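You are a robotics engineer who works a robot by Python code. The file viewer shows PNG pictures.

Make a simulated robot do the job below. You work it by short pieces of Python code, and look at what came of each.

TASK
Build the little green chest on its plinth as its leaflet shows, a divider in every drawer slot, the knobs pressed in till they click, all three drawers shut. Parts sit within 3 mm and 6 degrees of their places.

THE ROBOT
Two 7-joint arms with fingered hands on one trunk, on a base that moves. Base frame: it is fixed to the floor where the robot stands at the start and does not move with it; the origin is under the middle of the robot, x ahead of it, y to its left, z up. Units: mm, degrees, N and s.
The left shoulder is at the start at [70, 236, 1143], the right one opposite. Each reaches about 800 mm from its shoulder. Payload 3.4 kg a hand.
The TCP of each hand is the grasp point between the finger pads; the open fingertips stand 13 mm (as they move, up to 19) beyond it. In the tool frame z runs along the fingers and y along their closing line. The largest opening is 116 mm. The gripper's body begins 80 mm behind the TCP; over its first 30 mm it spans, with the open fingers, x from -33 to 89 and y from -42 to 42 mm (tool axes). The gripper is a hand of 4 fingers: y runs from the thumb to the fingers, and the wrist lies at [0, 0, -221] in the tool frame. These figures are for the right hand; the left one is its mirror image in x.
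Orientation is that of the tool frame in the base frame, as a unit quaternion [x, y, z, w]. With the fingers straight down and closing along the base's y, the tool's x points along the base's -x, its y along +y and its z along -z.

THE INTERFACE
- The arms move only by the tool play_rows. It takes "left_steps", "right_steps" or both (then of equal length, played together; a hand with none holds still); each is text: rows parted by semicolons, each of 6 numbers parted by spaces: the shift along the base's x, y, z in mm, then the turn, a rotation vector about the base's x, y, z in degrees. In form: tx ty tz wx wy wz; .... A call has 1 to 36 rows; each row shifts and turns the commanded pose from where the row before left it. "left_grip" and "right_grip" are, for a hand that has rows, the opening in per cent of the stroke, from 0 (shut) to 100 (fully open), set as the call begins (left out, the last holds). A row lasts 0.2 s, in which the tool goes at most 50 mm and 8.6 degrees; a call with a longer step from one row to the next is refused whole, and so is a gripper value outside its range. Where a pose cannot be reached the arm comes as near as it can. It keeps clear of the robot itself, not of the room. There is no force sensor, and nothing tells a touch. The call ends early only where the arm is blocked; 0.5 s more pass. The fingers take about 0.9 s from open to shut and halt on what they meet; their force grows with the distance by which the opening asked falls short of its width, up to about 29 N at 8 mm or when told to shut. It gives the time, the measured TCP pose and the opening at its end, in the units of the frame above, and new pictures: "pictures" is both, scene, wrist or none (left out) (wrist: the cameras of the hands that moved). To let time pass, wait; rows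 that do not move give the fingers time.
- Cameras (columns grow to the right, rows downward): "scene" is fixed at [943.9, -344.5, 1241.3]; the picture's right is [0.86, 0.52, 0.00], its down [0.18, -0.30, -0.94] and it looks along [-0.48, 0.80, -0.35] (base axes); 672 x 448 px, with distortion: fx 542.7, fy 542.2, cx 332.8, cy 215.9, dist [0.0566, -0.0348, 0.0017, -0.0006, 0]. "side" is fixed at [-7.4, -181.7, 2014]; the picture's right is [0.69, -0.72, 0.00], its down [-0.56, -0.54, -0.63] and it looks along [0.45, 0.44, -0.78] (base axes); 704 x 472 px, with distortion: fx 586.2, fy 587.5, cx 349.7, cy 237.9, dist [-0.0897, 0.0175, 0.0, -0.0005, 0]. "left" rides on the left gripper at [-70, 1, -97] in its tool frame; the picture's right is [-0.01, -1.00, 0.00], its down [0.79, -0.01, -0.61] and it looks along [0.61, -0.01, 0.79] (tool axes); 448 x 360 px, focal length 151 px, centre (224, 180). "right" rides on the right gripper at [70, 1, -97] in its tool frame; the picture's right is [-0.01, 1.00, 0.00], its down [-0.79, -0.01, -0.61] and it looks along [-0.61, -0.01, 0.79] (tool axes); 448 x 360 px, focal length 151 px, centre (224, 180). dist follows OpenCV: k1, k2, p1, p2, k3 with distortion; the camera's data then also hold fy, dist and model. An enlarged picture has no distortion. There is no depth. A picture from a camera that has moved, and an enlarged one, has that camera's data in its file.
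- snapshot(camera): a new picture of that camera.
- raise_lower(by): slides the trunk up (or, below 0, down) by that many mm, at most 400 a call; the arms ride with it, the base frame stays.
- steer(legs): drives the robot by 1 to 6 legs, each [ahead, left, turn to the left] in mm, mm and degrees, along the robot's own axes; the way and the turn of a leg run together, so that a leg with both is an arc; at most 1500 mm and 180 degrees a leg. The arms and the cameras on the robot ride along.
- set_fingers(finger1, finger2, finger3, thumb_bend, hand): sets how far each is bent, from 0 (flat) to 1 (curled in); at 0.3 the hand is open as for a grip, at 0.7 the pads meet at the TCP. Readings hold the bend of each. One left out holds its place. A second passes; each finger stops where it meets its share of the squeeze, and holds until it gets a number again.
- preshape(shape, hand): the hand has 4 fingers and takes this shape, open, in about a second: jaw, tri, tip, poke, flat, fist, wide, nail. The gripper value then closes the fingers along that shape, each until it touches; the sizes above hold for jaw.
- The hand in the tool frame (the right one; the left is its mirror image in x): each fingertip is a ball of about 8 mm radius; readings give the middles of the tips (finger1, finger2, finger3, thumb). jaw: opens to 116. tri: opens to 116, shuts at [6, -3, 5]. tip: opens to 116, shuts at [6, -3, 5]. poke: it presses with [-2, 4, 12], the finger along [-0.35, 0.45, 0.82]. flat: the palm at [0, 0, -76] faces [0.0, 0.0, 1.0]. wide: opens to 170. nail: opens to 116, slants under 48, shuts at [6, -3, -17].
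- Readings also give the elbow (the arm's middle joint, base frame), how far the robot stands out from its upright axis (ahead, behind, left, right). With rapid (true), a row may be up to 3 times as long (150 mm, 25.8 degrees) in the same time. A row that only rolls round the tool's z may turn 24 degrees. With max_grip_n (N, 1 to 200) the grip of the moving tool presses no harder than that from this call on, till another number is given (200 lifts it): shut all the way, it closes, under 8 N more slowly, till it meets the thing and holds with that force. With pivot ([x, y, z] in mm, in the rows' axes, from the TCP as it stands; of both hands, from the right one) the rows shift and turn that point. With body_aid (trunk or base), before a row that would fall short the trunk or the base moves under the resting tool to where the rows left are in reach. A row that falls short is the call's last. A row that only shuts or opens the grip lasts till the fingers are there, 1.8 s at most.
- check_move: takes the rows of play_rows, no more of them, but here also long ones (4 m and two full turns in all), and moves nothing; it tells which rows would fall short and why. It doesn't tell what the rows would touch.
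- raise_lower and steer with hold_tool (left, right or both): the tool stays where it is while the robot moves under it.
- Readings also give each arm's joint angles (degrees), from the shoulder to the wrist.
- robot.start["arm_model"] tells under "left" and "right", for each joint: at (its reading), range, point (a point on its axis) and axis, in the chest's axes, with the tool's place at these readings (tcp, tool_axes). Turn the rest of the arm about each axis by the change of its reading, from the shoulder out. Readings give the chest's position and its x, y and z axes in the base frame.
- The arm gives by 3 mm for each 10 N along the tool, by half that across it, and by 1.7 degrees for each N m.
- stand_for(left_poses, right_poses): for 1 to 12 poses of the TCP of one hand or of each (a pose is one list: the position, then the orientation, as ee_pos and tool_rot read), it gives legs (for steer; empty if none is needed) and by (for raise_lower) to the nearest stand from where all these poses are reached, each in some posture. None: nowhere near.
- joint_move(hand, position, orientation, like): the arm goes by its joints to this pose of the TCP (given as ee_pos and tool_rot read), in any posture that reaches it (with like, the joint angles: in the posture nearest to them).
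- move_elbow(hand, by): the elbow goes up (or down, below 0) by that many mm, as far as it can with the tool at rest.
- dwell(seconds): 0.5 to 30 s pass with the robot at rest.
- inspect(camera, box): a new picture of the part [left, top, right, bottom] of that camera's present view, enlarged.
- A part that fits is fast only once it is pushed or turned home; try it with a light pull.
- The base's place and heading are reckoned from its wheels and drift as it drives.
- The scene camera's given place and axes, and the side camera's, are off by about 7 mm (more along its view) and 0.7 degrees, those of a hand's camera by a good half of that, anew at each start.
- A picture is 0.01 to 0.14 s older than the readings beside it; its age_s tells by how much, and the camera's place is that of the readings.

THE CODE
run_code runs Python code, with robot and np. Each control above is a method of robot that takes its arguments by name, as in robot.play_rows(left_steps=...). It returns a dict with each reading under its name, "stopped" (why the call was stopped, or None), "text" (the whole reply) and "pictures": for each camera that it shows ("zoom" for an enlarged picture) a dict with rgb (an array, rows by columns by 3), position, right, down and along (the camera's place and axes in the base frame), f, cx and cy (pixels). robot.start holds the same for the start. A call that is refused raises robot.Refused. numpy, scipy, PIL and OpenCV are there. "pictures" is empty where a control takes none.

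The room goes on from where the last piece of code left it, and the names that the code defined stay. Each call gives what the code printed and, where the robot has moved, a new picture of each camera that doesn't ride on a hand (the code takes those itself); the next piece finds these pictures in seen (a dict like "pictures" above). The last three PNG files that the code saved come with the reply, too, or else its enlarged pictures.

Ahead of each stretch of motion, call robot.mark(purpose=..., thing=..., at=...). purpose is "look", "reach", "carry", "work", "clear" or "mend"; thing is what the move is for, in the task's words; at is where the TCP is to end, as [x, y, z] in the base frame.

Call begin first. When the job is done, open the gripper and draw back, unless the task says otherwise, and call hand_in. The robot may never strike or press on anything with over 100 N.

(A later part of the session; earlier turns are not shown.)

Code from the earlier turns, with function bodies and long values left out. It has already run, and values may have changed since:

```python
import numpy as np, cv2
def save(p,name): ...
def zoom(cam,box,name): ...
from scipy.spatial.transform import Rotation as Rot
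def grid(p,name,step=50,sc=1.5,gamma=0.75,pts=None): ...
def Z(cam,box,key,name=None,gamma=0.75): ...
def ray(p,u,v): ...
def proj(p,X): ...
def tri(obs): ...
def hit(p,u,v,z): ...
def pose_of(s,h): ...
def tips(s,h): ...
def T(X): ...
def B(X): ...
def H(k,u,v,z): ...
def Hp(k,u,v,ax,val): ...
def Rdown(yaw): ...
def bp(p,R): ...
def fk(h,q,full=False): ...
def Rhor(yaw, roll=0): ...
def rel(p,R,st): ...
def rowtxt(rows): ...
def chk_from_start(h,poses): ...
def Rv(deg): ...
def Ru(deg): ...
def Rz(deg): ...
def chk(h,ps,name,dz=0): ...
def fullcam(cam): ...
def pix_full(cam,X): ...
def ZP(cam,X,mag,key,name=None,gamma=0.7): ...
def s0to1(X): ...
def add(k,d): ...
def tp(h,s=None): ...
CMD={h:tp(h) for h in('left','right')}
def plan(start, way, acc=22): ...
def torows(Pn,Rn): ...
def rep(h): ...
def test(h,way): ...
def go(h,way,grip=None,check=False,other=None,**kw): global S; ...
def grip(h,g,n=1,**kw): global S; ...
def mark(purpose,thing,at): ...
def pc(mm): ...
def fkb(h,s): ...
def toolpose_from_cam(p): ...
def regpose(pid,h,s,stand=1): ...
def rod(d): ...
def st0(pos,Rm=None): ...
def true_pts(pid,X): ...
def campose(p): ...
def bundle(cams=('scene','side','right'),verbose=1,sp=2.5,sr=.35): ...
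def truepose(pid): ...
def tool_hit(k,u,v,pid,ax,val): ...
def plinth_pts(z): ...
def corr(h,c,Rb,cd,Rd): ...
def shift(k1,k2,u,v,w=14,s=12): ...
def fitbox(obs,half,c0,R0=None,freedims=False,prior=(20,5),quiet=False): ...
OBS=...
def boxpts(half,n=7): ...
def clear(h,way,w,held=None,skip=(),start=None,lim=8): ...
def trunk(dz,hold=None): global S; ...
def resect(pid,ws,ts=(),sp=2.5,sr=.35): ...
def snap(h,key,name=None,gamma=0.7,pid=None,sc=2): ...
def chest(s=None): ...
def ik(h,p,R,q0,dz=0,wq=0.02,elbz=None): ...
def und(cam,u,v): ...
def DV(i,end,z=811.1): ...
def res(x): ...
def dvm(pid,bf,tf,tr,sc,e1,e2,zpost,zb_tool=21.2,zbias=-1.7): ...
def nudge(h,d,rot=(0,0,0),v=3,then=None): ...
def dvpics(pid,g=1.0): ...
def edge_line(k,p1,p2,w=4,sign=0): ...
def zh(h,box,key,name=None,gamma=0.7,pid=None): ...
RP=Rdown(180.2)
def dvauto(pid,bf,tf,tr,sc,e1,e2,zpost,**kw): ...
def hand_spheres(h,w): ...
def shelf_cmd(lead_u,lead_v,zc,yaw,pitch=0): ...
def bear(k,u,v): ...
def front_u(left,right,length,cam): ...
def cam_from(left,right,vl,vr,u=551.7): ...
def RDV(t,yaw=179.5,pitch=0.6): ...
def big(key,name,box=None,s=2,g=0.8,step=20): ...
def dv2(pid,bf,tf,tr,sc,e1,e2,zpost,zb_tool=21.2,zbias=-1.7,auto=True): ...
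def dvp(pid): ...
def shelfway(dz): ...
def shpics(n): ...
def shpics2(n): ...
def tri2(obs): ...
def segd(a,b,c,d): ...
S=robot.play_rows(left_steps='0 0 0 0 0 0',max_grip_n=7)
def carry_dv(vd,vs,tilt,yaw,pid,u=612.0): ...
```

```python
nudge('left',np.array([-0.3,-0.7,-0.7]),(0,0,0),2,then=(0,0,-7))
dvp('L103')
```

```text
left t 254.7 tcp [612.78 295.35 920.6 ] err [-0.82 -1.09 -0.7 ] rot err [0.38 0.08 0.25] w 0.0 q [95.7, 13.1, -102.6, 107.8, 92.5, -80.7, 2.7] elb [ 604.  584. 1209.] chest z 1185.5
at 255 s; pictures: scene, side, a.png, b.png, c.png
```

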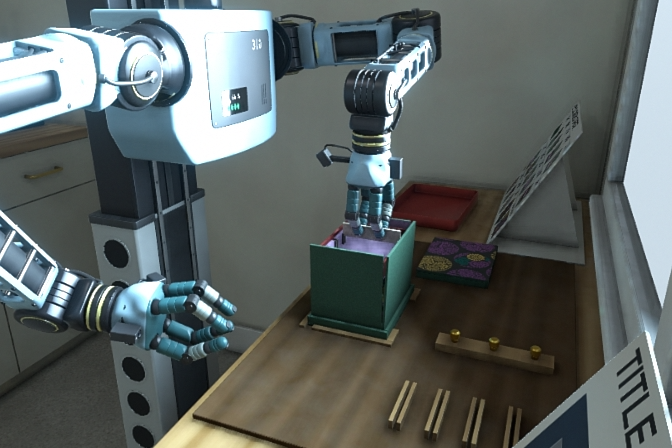

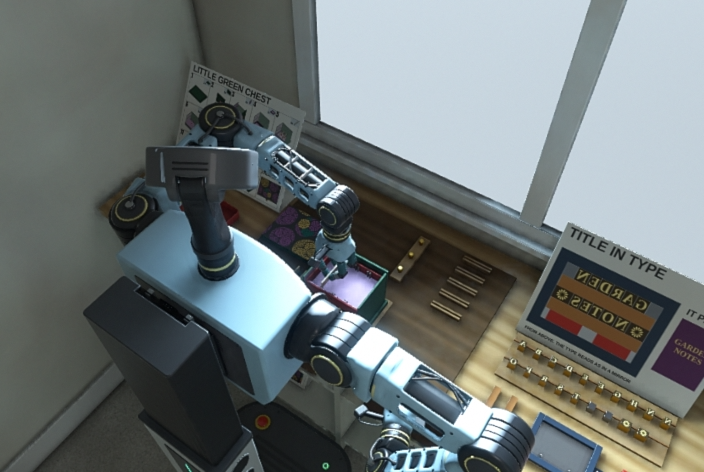

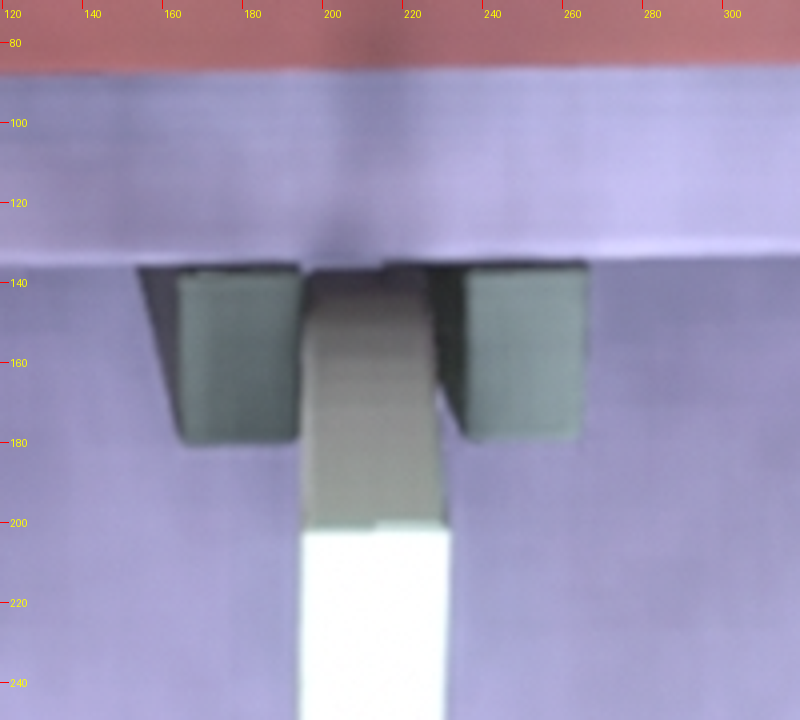

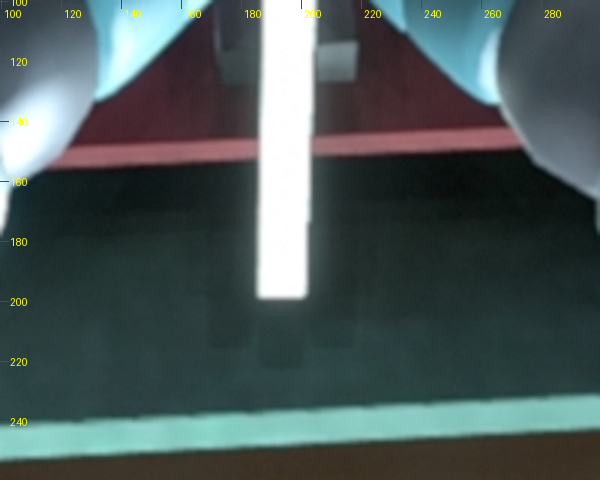

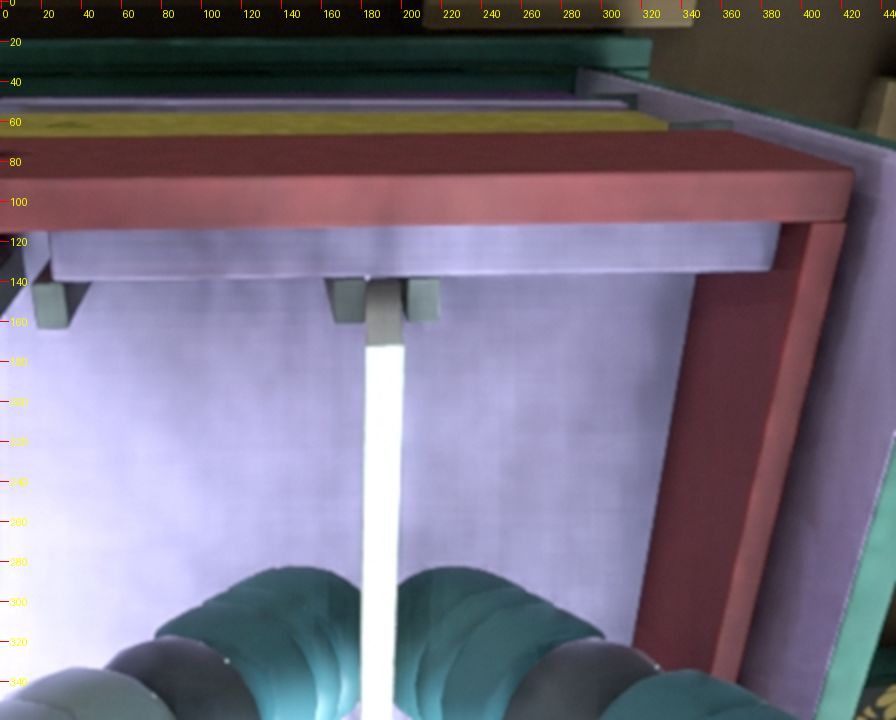

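```python
nudge('left',np.array([0,1.5,-13.0]),(0,0,0),5)
mark('clear','divider',(608,296,960))
grip('left',3.3,n=1)
dvp('L104')
```

```text
left t 255.6 tcp [612.07 297.19 908.2 ] err [-1.53 -0.75 -0.1 ] rot err [0.38 0.08 0.25] w 0.0 q [94.5, 13.2, -103.7, 107.7, 91.1, -79.7, 2.8] elb [ 603.  584. 1198.] chest z 1185.5 
left t 256.4 tcp [611.45 297.09 908.3 ] err [-2.15 -0.85  0.  ] rot err [0.38 0.08 0.25] w 4.5 q [94.5, 13.2, -103.8, 107.7, 91.0, -79.7, 2.9] elb [ 603.  584. 1198.] chest z 1185.5 
tips [[-18.4, 10.6, 4.9], [18.7, 10.7, 4.8], [19.2, -10.2, 5.1], [-18.5, -10.9, 4.7]] bend [0.68, 0.68, 0.68, 0.69]
at 256 s; pictures: scene, side, a.png, b.png, c.png
```

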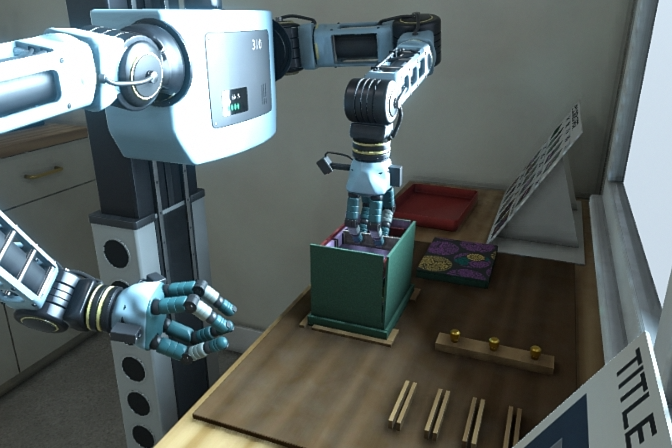

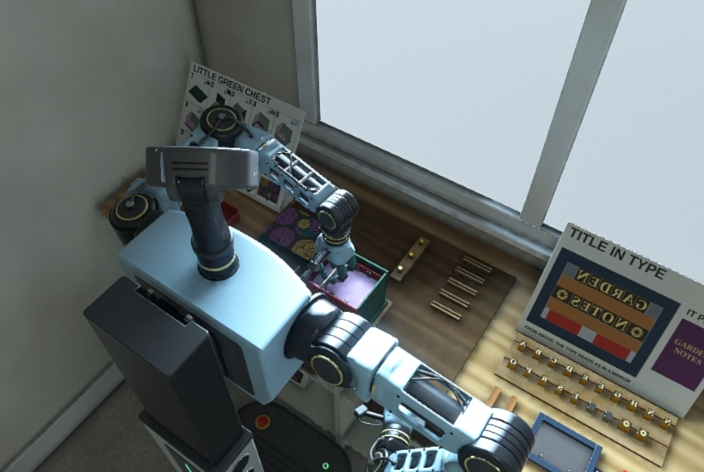

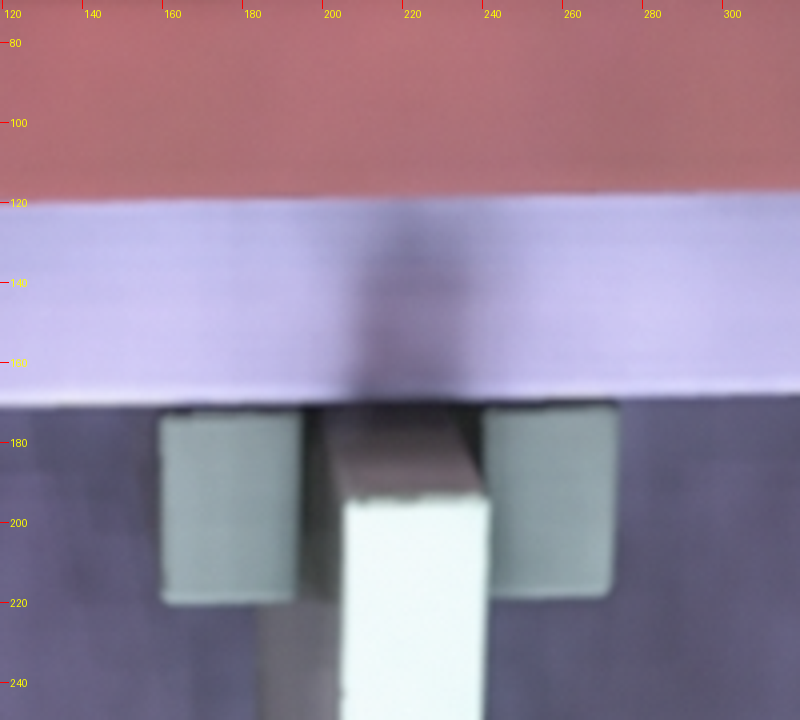

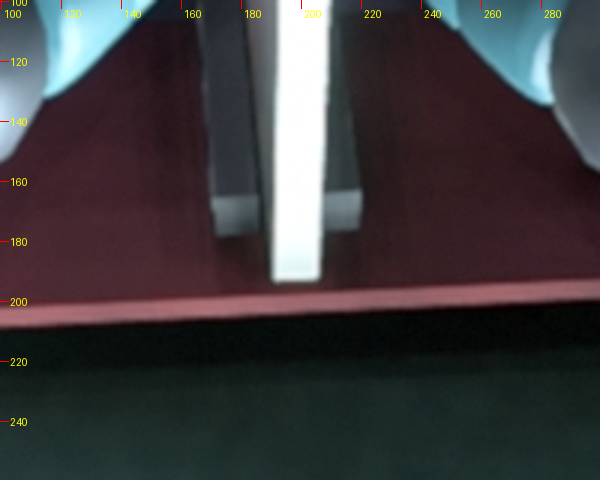

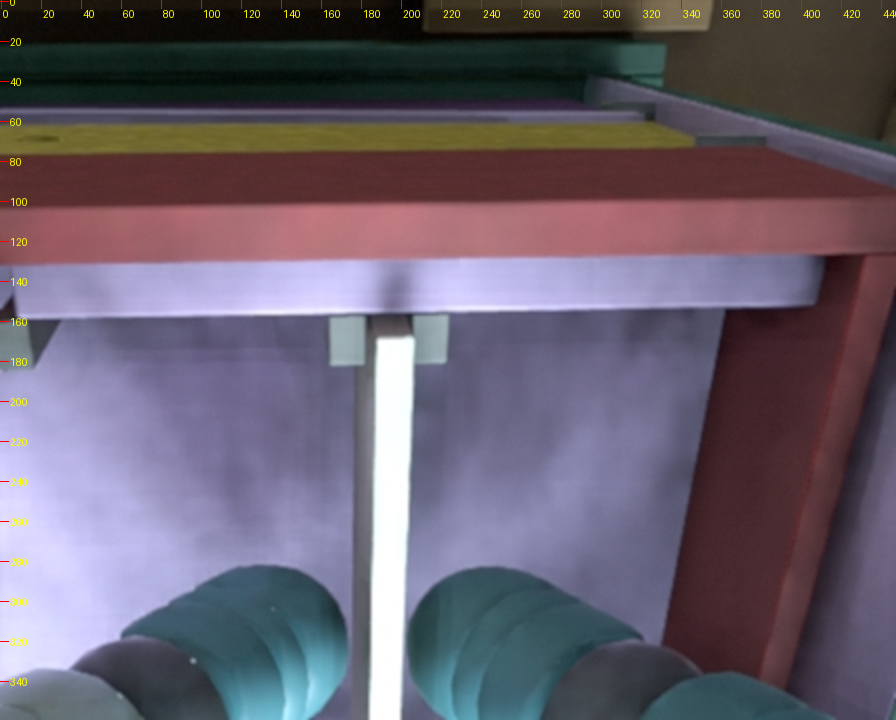

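```python
def to_dv(vd,pid):
    p,R=CMD['left']
    mark('reach','divider',(584.8,vd,810))
    way=[(p+[0,0.3,10],R,10,4),(np.array([p[0]-2,p[1],955]),R,40,22),((592,vd-14,957),RDV(0,180),48,30),((584.8,vd,890),RP,45,20),((584.8,vd,827),RP,25)]
    clear('left',way,5.4,skip=('mat','yellowIn'),lim=12)
    go('left',way,check=True)
    regpose(pid,'left',S); zh('left',[150,80,310,230],pid.lower()+'_a',None,pid=pid); big(pid.lower()+'_a','a.png',None,2)
    ZP('side',B(np.array([620,270,890.])),6,'sd'+pid,'b.png',0.7)
to_dv(423.4,'L105')
```

```text
9 rows; close: ['hand-sideL 4.9 @0%', 'hand-dv0 7.9 @100%', 'hand-dv1 4.9 @100%']
left t 258.8 tcp [583.8  422.81 827.4 ] err [-1.   -0.59  0.4 ] rot err [ 0.12  0.11 -0.32] w 4.6 q [87.9, 40.1, -116.3, 126.3, 71.4, -69.1, -0.4] elb [ 555.  701. 1167.] chest z 1186.7
at 259 s; pictures: scene, side, a.png, b.png
```

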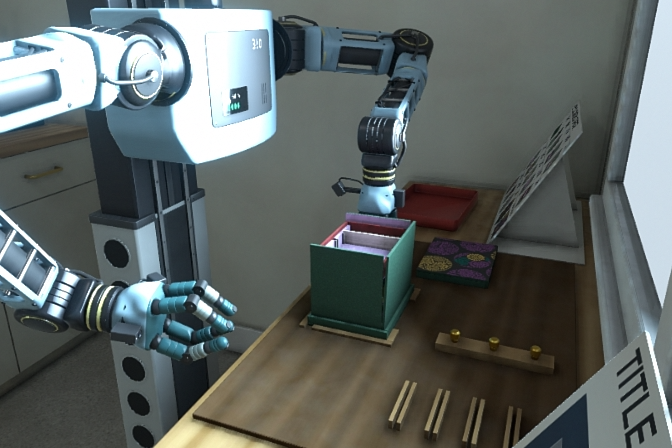

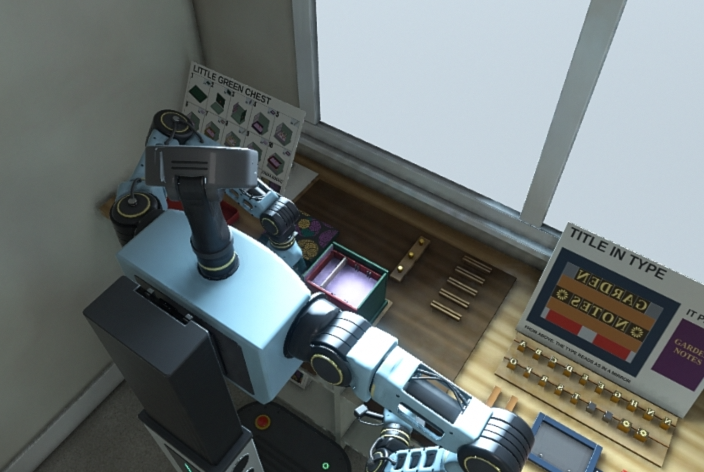

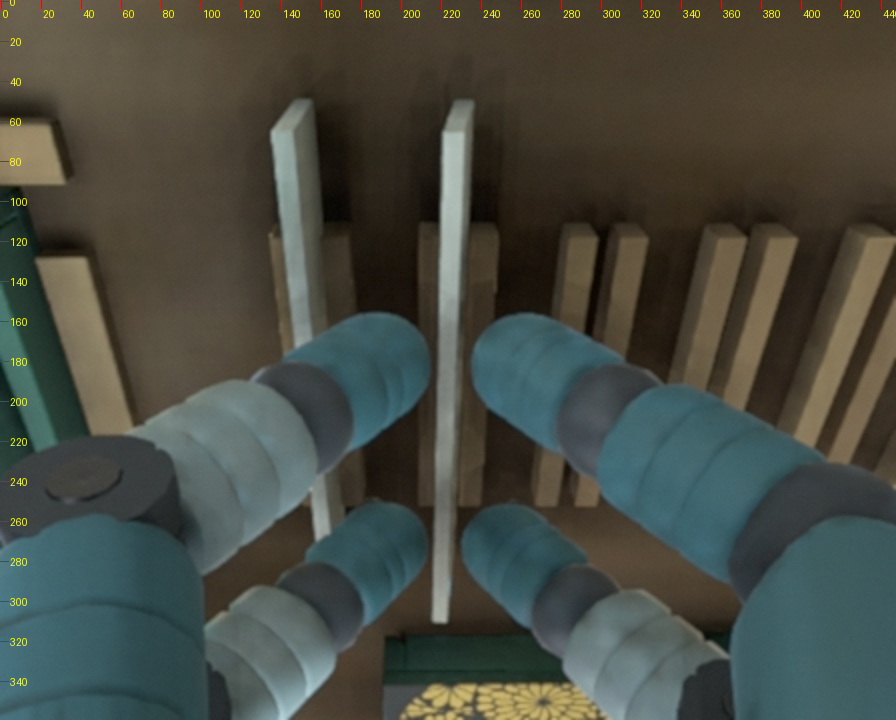

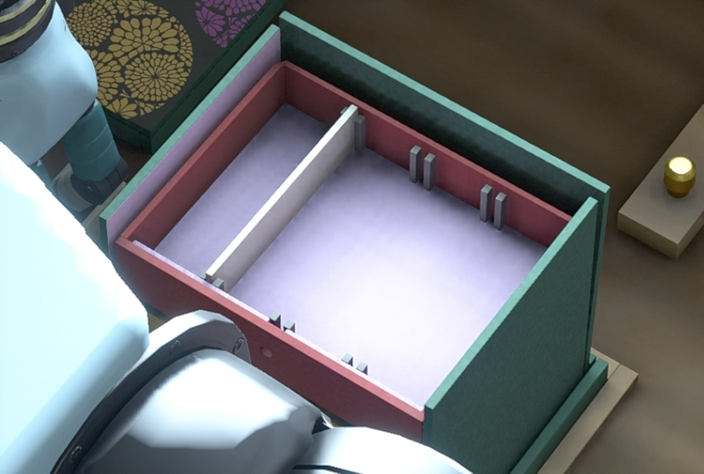

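```python
go('left',[((584.8,423.4,810),RP,10)])
grip('left',0,n=2,max_grip_n=5)
OBS.pop('dv1',None)
carry_dv(424.2,262.4,0,179.5,'L106',u=613.0)
```

```text
left t 259.7 tcp [583.03 421.82 811.  ] err [-1.77 -1.58  1.  ] rot err [ 0.12  0.11 -0.32] w 4.6 q [85.8, 39.3, -117.4, 124.5, 69.1, -67.7, -0.3] elb [ 556.  697. 1157.] chest z 1186.8 
left t 261.2 tcp [583.01 422.33 810.6 ] err [-1.79 -1.07  0.6 ] rot err [ 0.12  0.11 -0.32] w 0.0 q [85.8, 39.3, -117.4, 124.5, 69.0, -67.7, -0.3] elb [ 556.  697. 1157.] chest z 1186.7 
tips [[-19.1, 7.3, 4.7], [19.2, 7.3, 4.2], [18.8, -7.8, 4.4], [-18.9, -6.6, 5.2]] bend [0.7, 0.7, 0.7, 0.7]
11 rows; close: ['hand-dv0 0.5 @0%', 'hand-yellowIn 11.5 @100%', 'held-back 5.2 @100%', 'held-yellowIn 1.6 @100%']
11 rows
every row is in reach
left t 265.1 tcp [611.07 262.6  934.5 ] err [-1.93 -1.1  -0.5 ] rot err [0.29 0.07 0.03] w 0.0 q [96.9, 9.3, -100.9, 104.5, 94.7, -78.9, 3.2] elb [ 605.  564. 1215.] chest z 1186.0
at 265 s; pictures: scene, side, a.png, b.png, c.png
```

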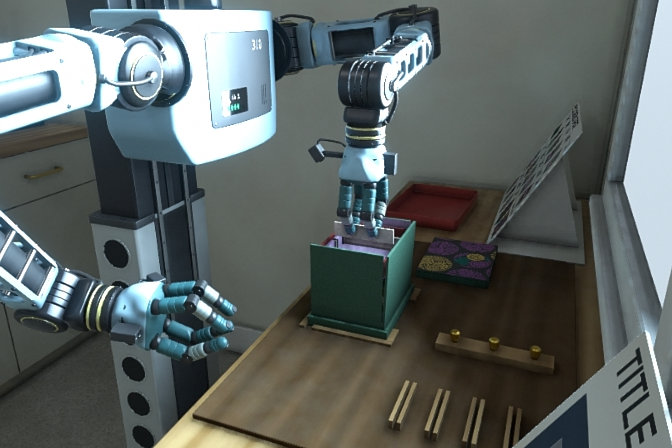

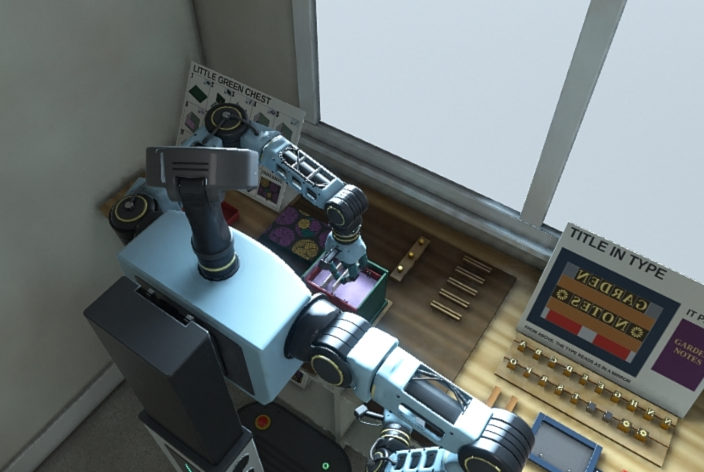

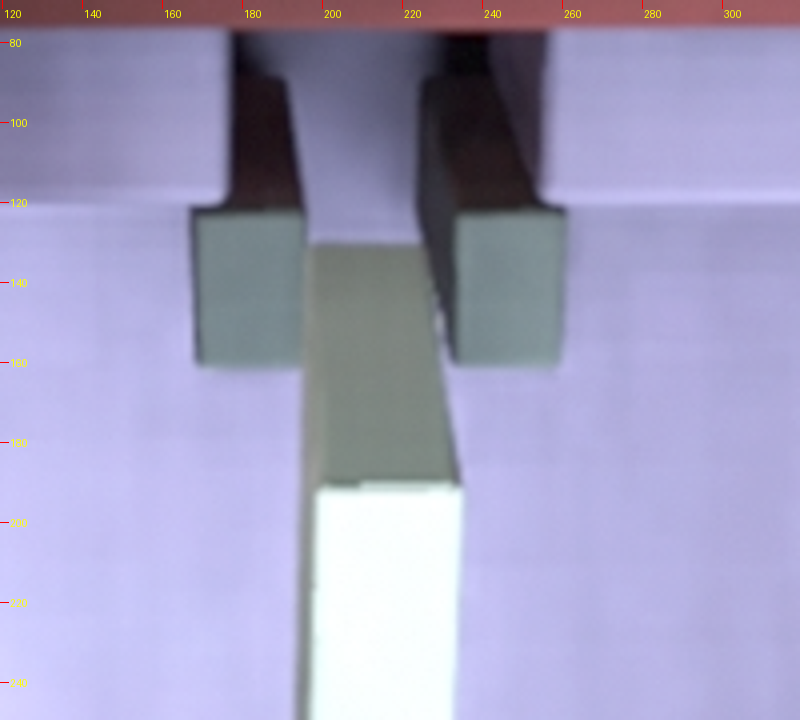

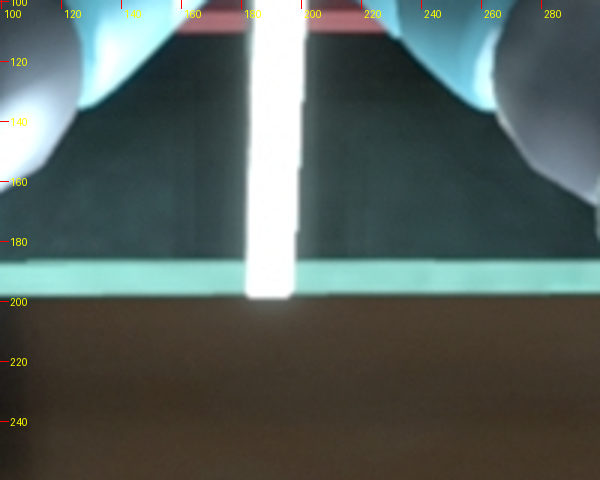

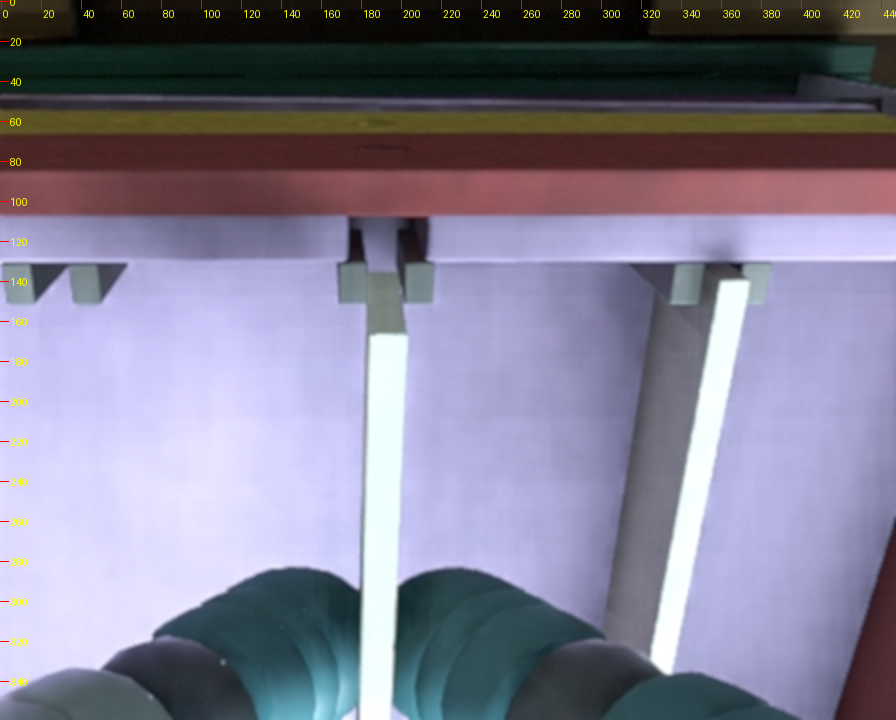

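```python
BF,BR,SC=dv2('L106',(210.7,130),(216.5,190.5),(189.3,198),(214.5,121.3),(10,106.7),(440,106.3),903.3)
```

```text
BF [561.  264.4 912.2] BR [662.7 263.5 911. ] SC [561.7 265.2 903.3] len 101.8 tilt 1.3 drawer yaw -0.03 edge u 556.5
over posts 8.9/7.7 gap u -0.74 lat front -0.81 rear -1.64 yaw -0.48 (with yaw .25: -0.75)
at 265 s; pictures: none, as the robot has not moved
```

```python
nudge('left',np.array([1.3,1.25,-1.0]),(0,0,0.5),3,then=(0,0,-4.5))
dvp('L107')
```

```text
left t 266.0 tcp [612.48 264.4  929.6 ] err [-1.82 -0.55  0.1 ] rot err [ 0.28 -0.05 -0.24] w 0.0 q [96.4, 9.3, -101.3, 104.2, 94.3, -78.6, 3.4] elb [ 604.  563. 1209.] chest z 1186.0
at 266 s; pictures: scene, side, a.png, b.png, c.png
```

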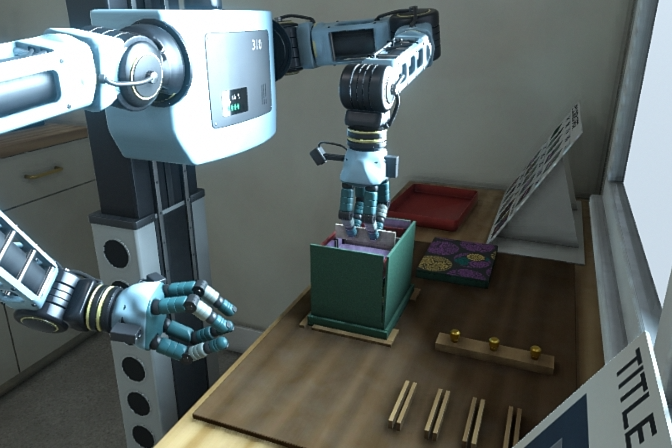

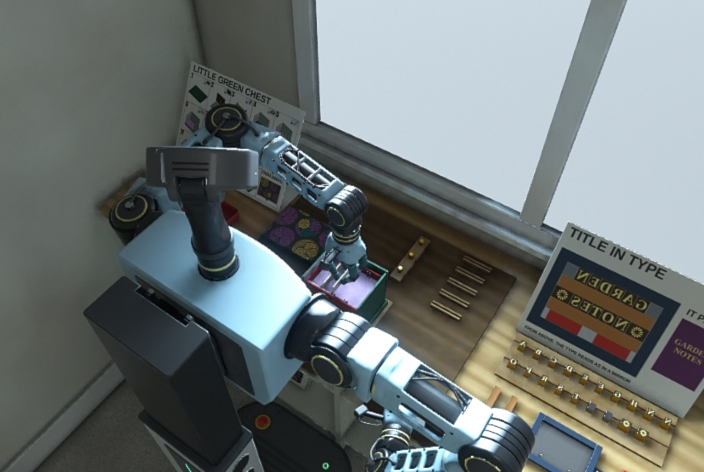

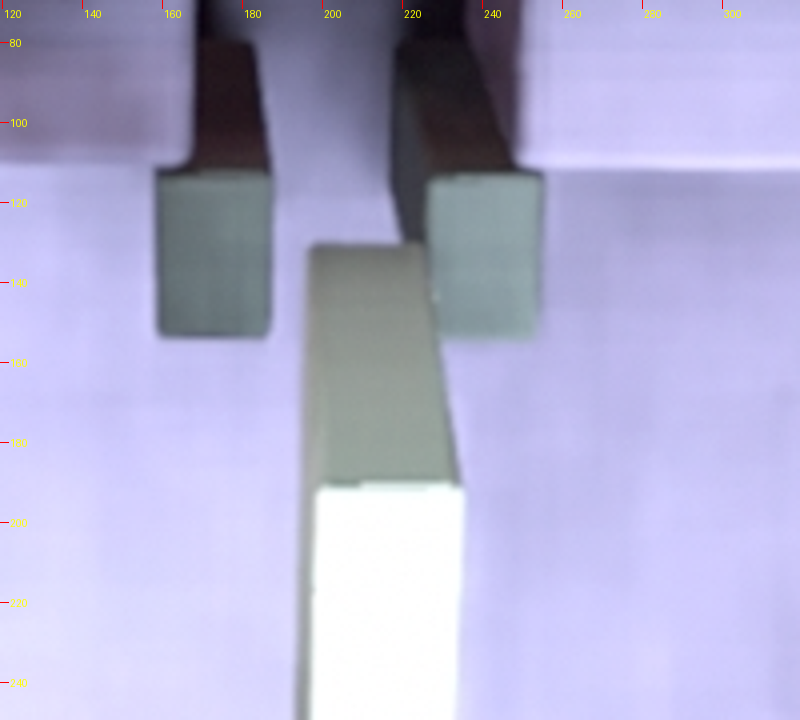

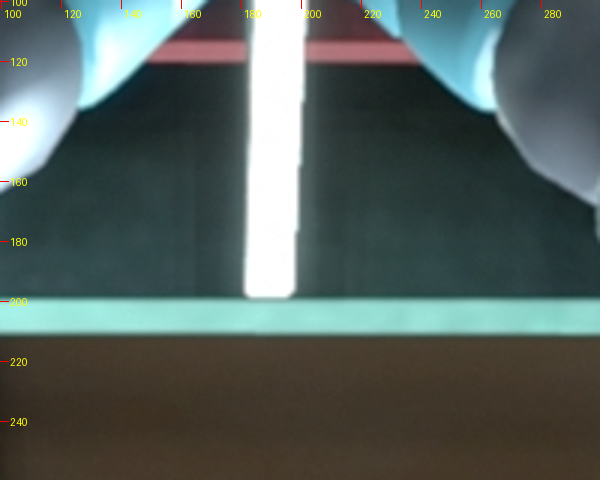

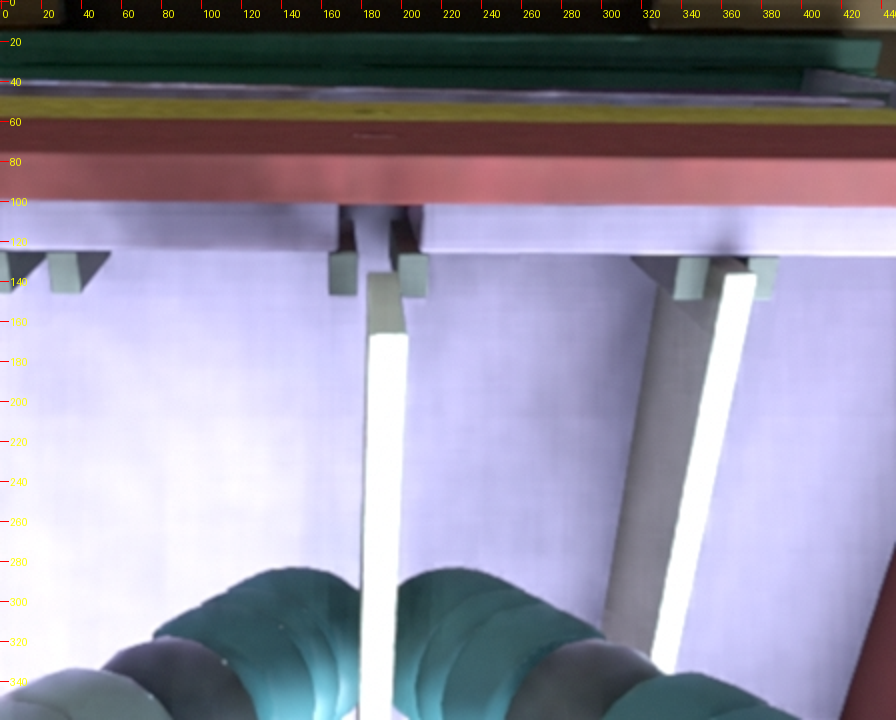

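```python
BF,BR,SC=dv2('L107',(210.7,130),(216.5,190.5),(189.3,198),(207,112.3),(10,99),(440,102.3),903.3)
lat=BF[1]-SC[1]; gap=BF[0]-SC[0]
```

```text
BF [562.4 265.9 907.2] BR [664.2 265.5 906.2] SC [561.5 265.7 903.3] len 101.8 tilt 1.3 drawer yaw -0.29 edge u 556.1
over posts 3.9/2.9 gap u 0.94 lat front 0.23 rear 0.27 yaw 0.02 (with yaw .25: -0.52)
at 266 s; pictures: none, as the robot has not moved
```

```python
nudge('left',np.array([-0.25,-0.2,-8.0]),(0,0,0),4)
dvp('L108')
```

```text
left t 267.0 tcp [611.53 262.32 920.8 ] err [-2.52 -2.43 -0.7 ] rot err [ 0.17  0.08 -0.24] w 0.0 q [95.5, 9.0, -102.1, 103.8, 93.3, -78.0, 3.5] elb [ 603.  560. 1205.] chest z 1186.0
at 267 s; pictures: scene, side, a.png, b.png, c.png
```

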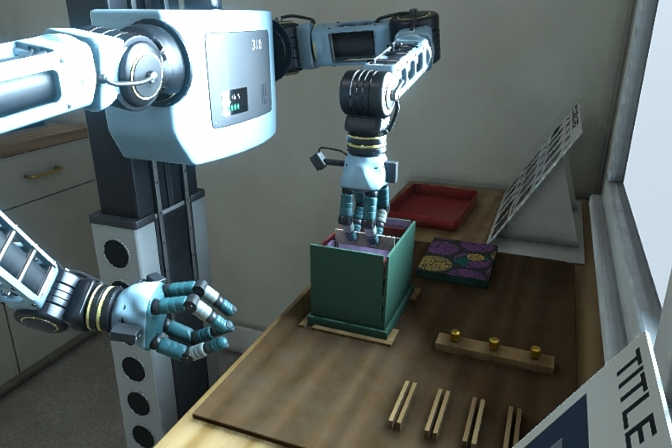

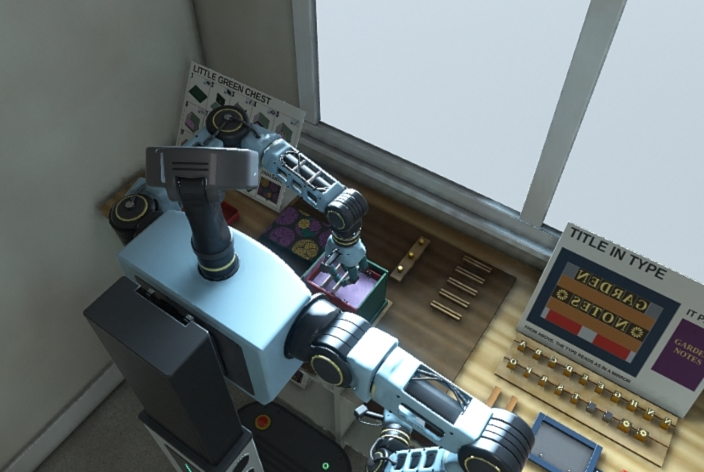

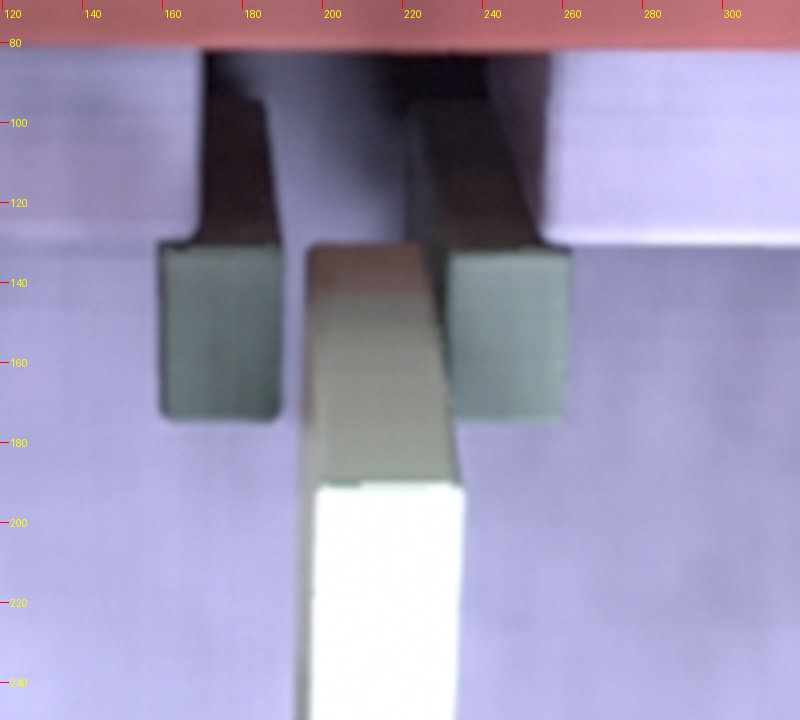

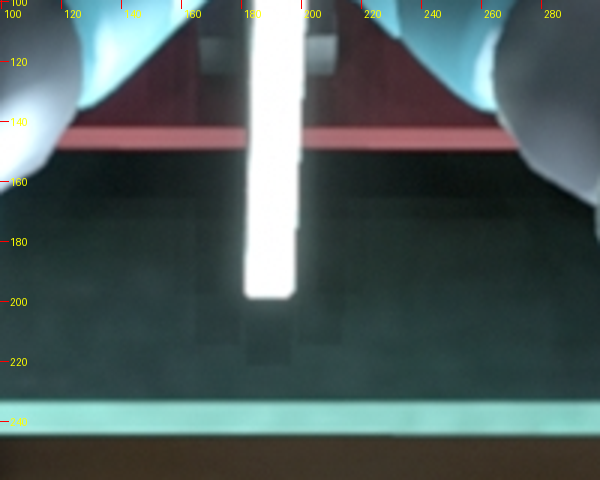

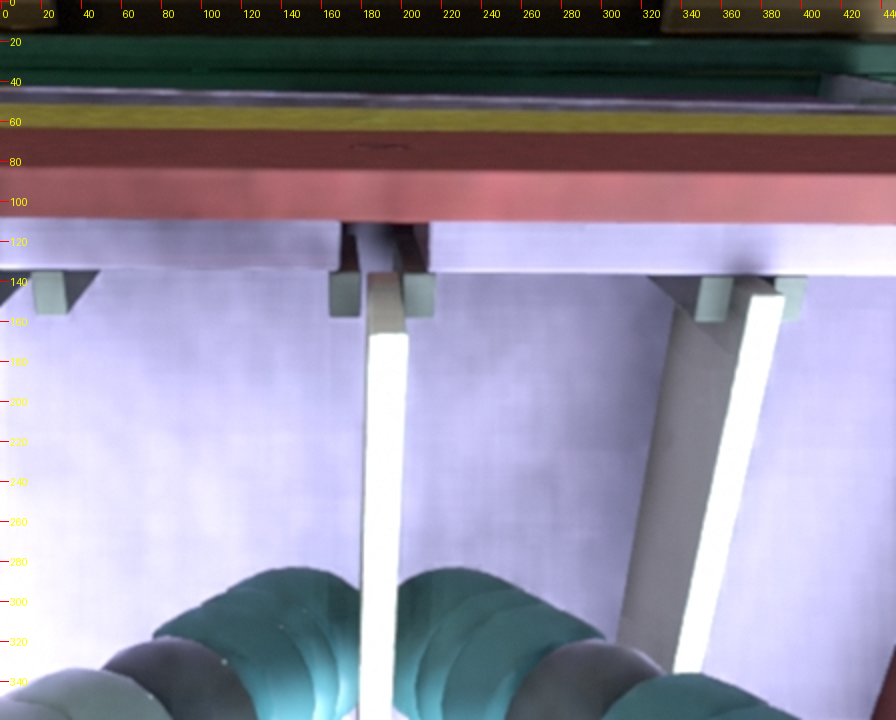

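```python
nudge('left',np.array([0.1,0.2,-13.5]),(0,0,0),5)
mark('clear','divider',(610,264,960))
grip('left',3.3,n=1)
dvp('L109')
```

```text
left t 268.0 tcp [612.42 263.39 908.8 ] err [-1.73 -1.56  0.8 ] rot err [ 0.28 -0.05 -0.24] w 0.0 q [94.2, 8.8, -103.4, 103.7, 91.6, -76.8, 3.8] elb [ 606.  562. 1198.] chest z 1186.0 
left t 269.2 tcp [612.3  263.31 908.9 ] err [-1.85 -1.64  0.9 ] rot err [ 0.28 -0.05 -0.24] w 4.0 q [94.2, 8.8, -103.3, 103.7, 91.6, -76.8, 3.8] elb [ 606.  562. 1198.] chest z 1186.0 
tips [[-18.9, 10.1, 5.1], [18.3, 10.4, 3.8], [19.5, -9.9, 4.3], [-19.3, -11.5, 4.6]] bend [0.68, 0.69, 0.69, 0.69]
at 269 s; pictures: scene, side, a.png, b.png, c.png
```

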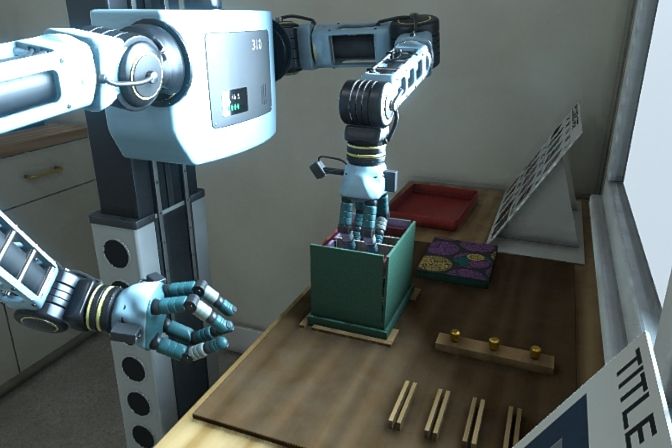

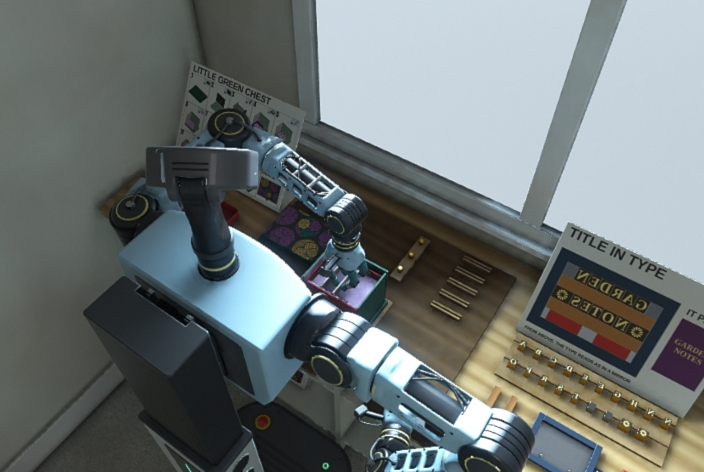

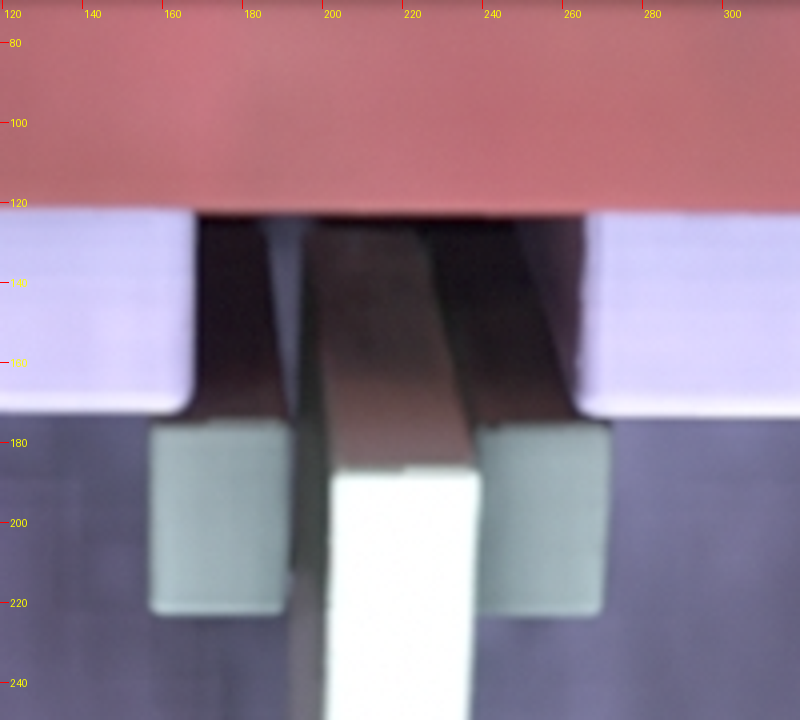

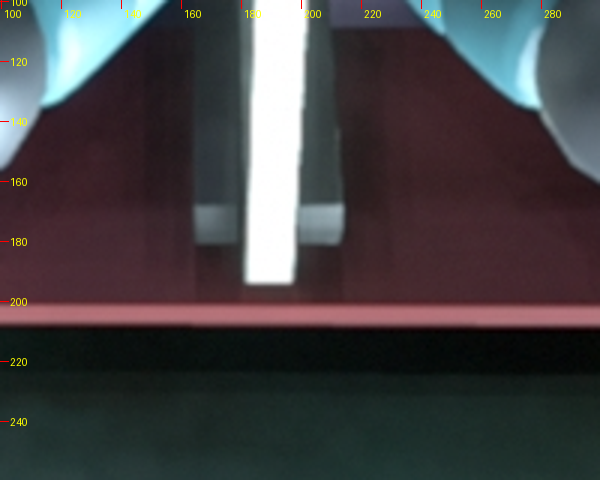

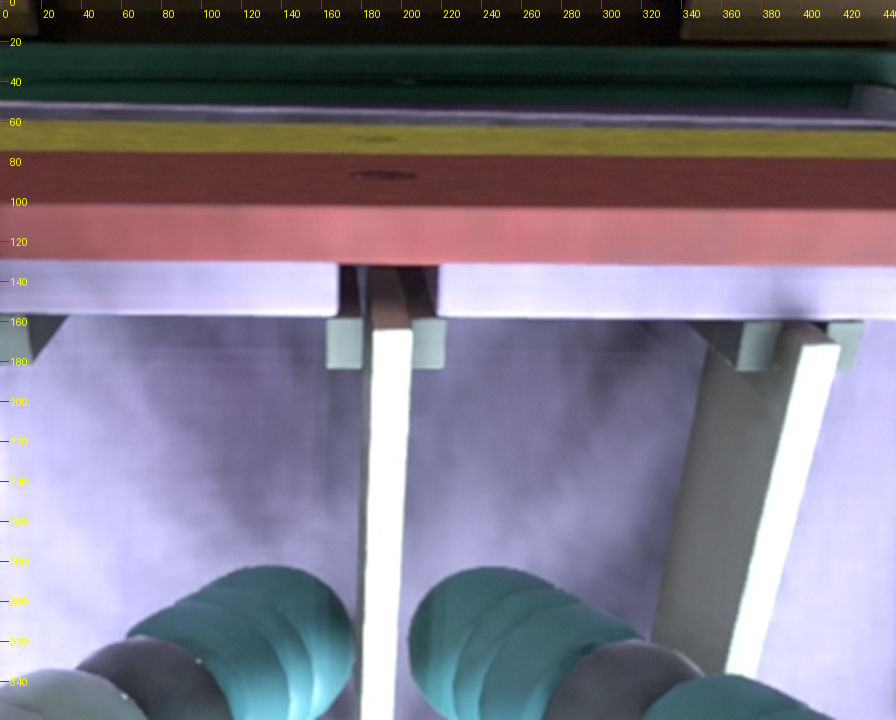

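```python
to_dv(397.4,'L110')
```

```text
10 rows; close: ['hand-sideL 6.7 @71%', 'hand-runL2 11.1 @94%', 'hand-dv0 4.9 @100%']
left t 271.7 tcp [583.65 394.67 825.7 ] err [-1.15 -2.73 -1.3 ] rot err [-0.   -0.   -0.32] w 3.9 q [87.5, 33.8, -116.2, 123.4, 72.1, -68.4, 3.1] elb [ 571.  677. 1170.] chest z 1191.0
at 272 s; pictures: scene, side, a.png, b.png
```

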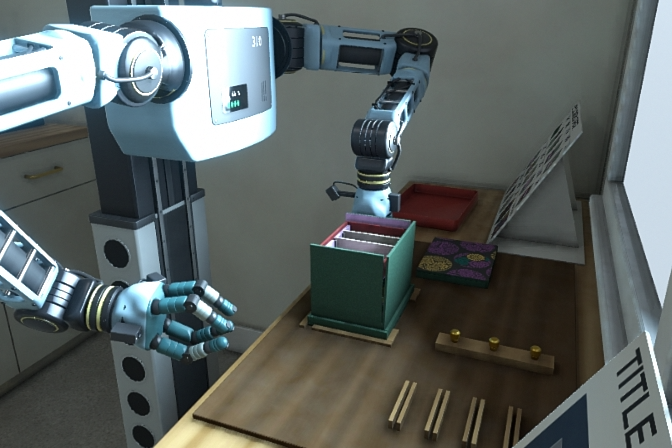

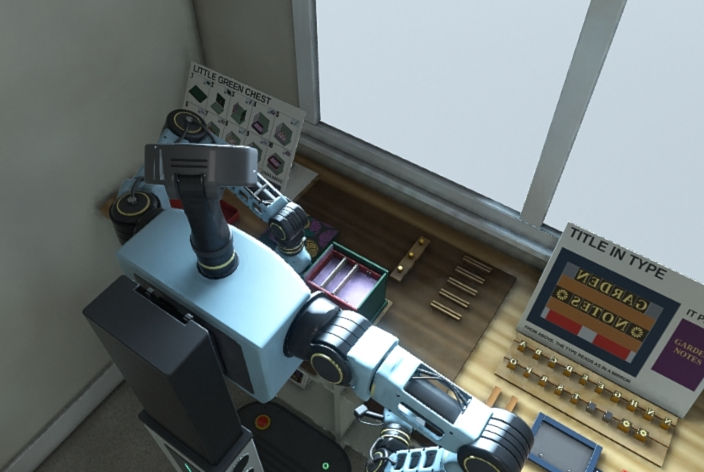

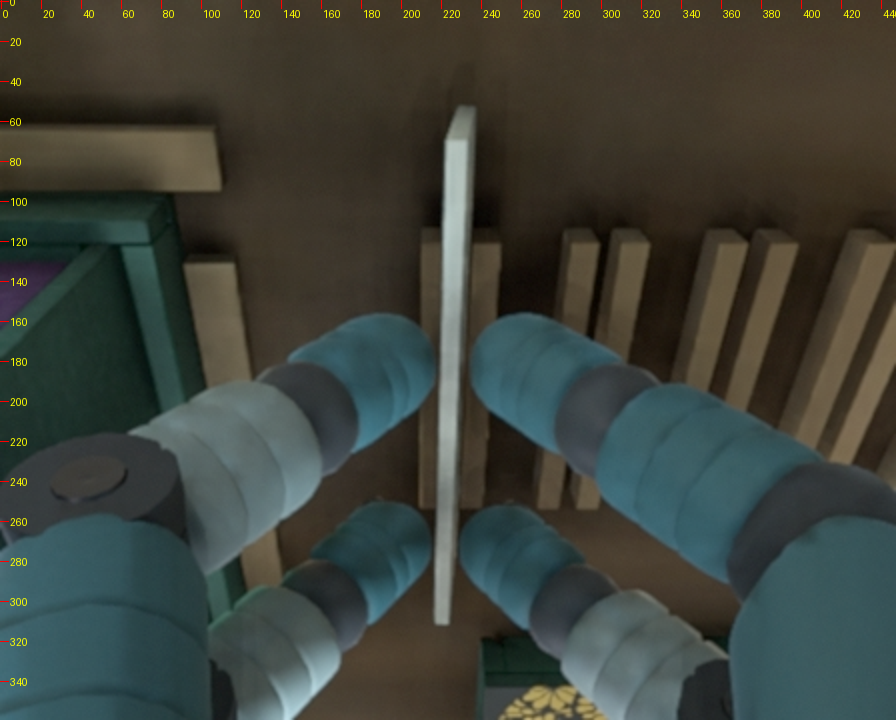

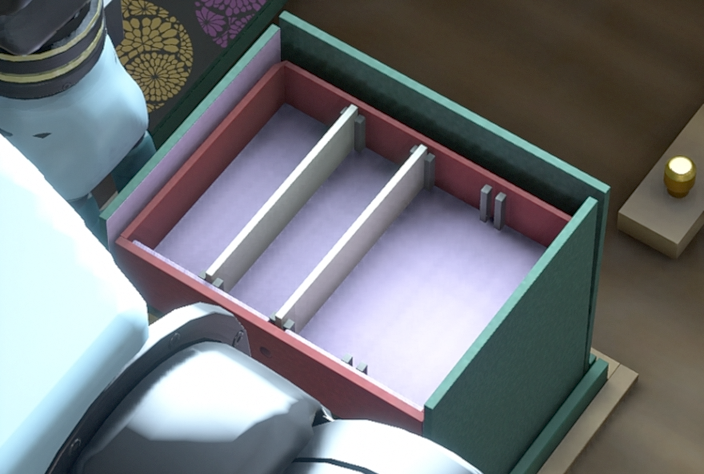

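```python
go('left',[((584.8,397.5,810),RP,10)])
grip('left',0,n=2,max_grip_n=5)
OBS.pop('dv0',None)
p0=CMD['left'][0]; heldD=(np.array([583.5,398.3,799.1]),Rot.identity(),(50,1.5,12)); Rt=RDV(-3.5,179.9); vc=232
way=[(p0+[0,0,16],RP,14,5),(p0+[2,2,110],RP,45,25),((594,385,968),RDV(0,180),48,25),((609,vc+3,970),Rt,45,18),((613,vc,935),Rt,16)]
clear('left',way,1,held=heldD,skip=('mat','table'),lim=14); test('left',way)
```

```text
left t 272.6 tcp [581.41 396.45 809.6 ] err [-3.39 -1.05 -0.4 ] rot err [-0.   -0.   -0.32] w 3.9 q [85.4, 33.0, -117.4, 121.7, 69.6, -67.1, 3.4] elb [ 570.  673. 1156.] chest z 1191.0 
left t 273.6 tcp [581.39 396.96 809.4 ] err [-3.41 -0.54 -0.6 ] rot err [-0.01 -0.11 -0.32] w 0.0 q [85.4, 33.1, -117.5, 121.8, 69.5, -67.1, 3.4] elb [ 570.  673. 1156.] chest z 1191.0 
tips [[-19.5, 6.7, 5.1], [19.1, 6.5, 4.1], [19.1, -7.6, 4.1], [-18.4, -7.7, 5.2]] bend [0.71, 0.71, 0.7, 0.7]
11 rows; close: ['hand-sideL 9.0 @0%', 'hand-runL2 12.8 @15%', 'hand-yellowIn 11.0 @100%', 'held-back 5.2 @100%', 'held-yellowIn 1.5 @100%']
11 rows
every row is in reach
at 274 s; pictures: scene, side
```

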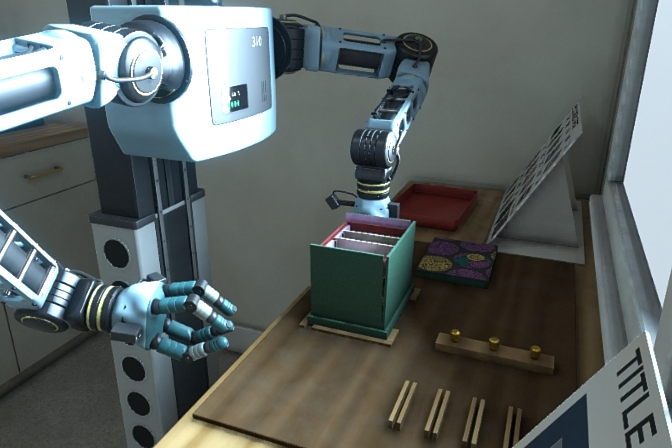

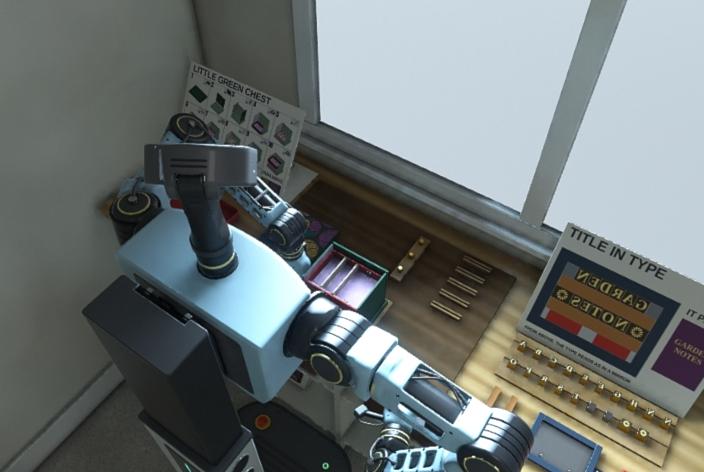

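```python
way[-1]=((612.3,vc,935),Rt,16)
mark('carry','divider',(613,vc,907)); go('left',way); dvp('L111')
```

```text
left t 276.2 tcp [609.79 231.3  934.5 ] err [-2.51 -0.7  -0.5 ] rot err [0.11 0.14 0.11] w 0.0 q [96.3, 5.6, -100.4, 101.1, 94.7, -75.7, 4.0] elb [ 605.  545. 1213.] chest z 1186.8
at 276 s; pictures: scene, side, a.png, b.png, c.png
```

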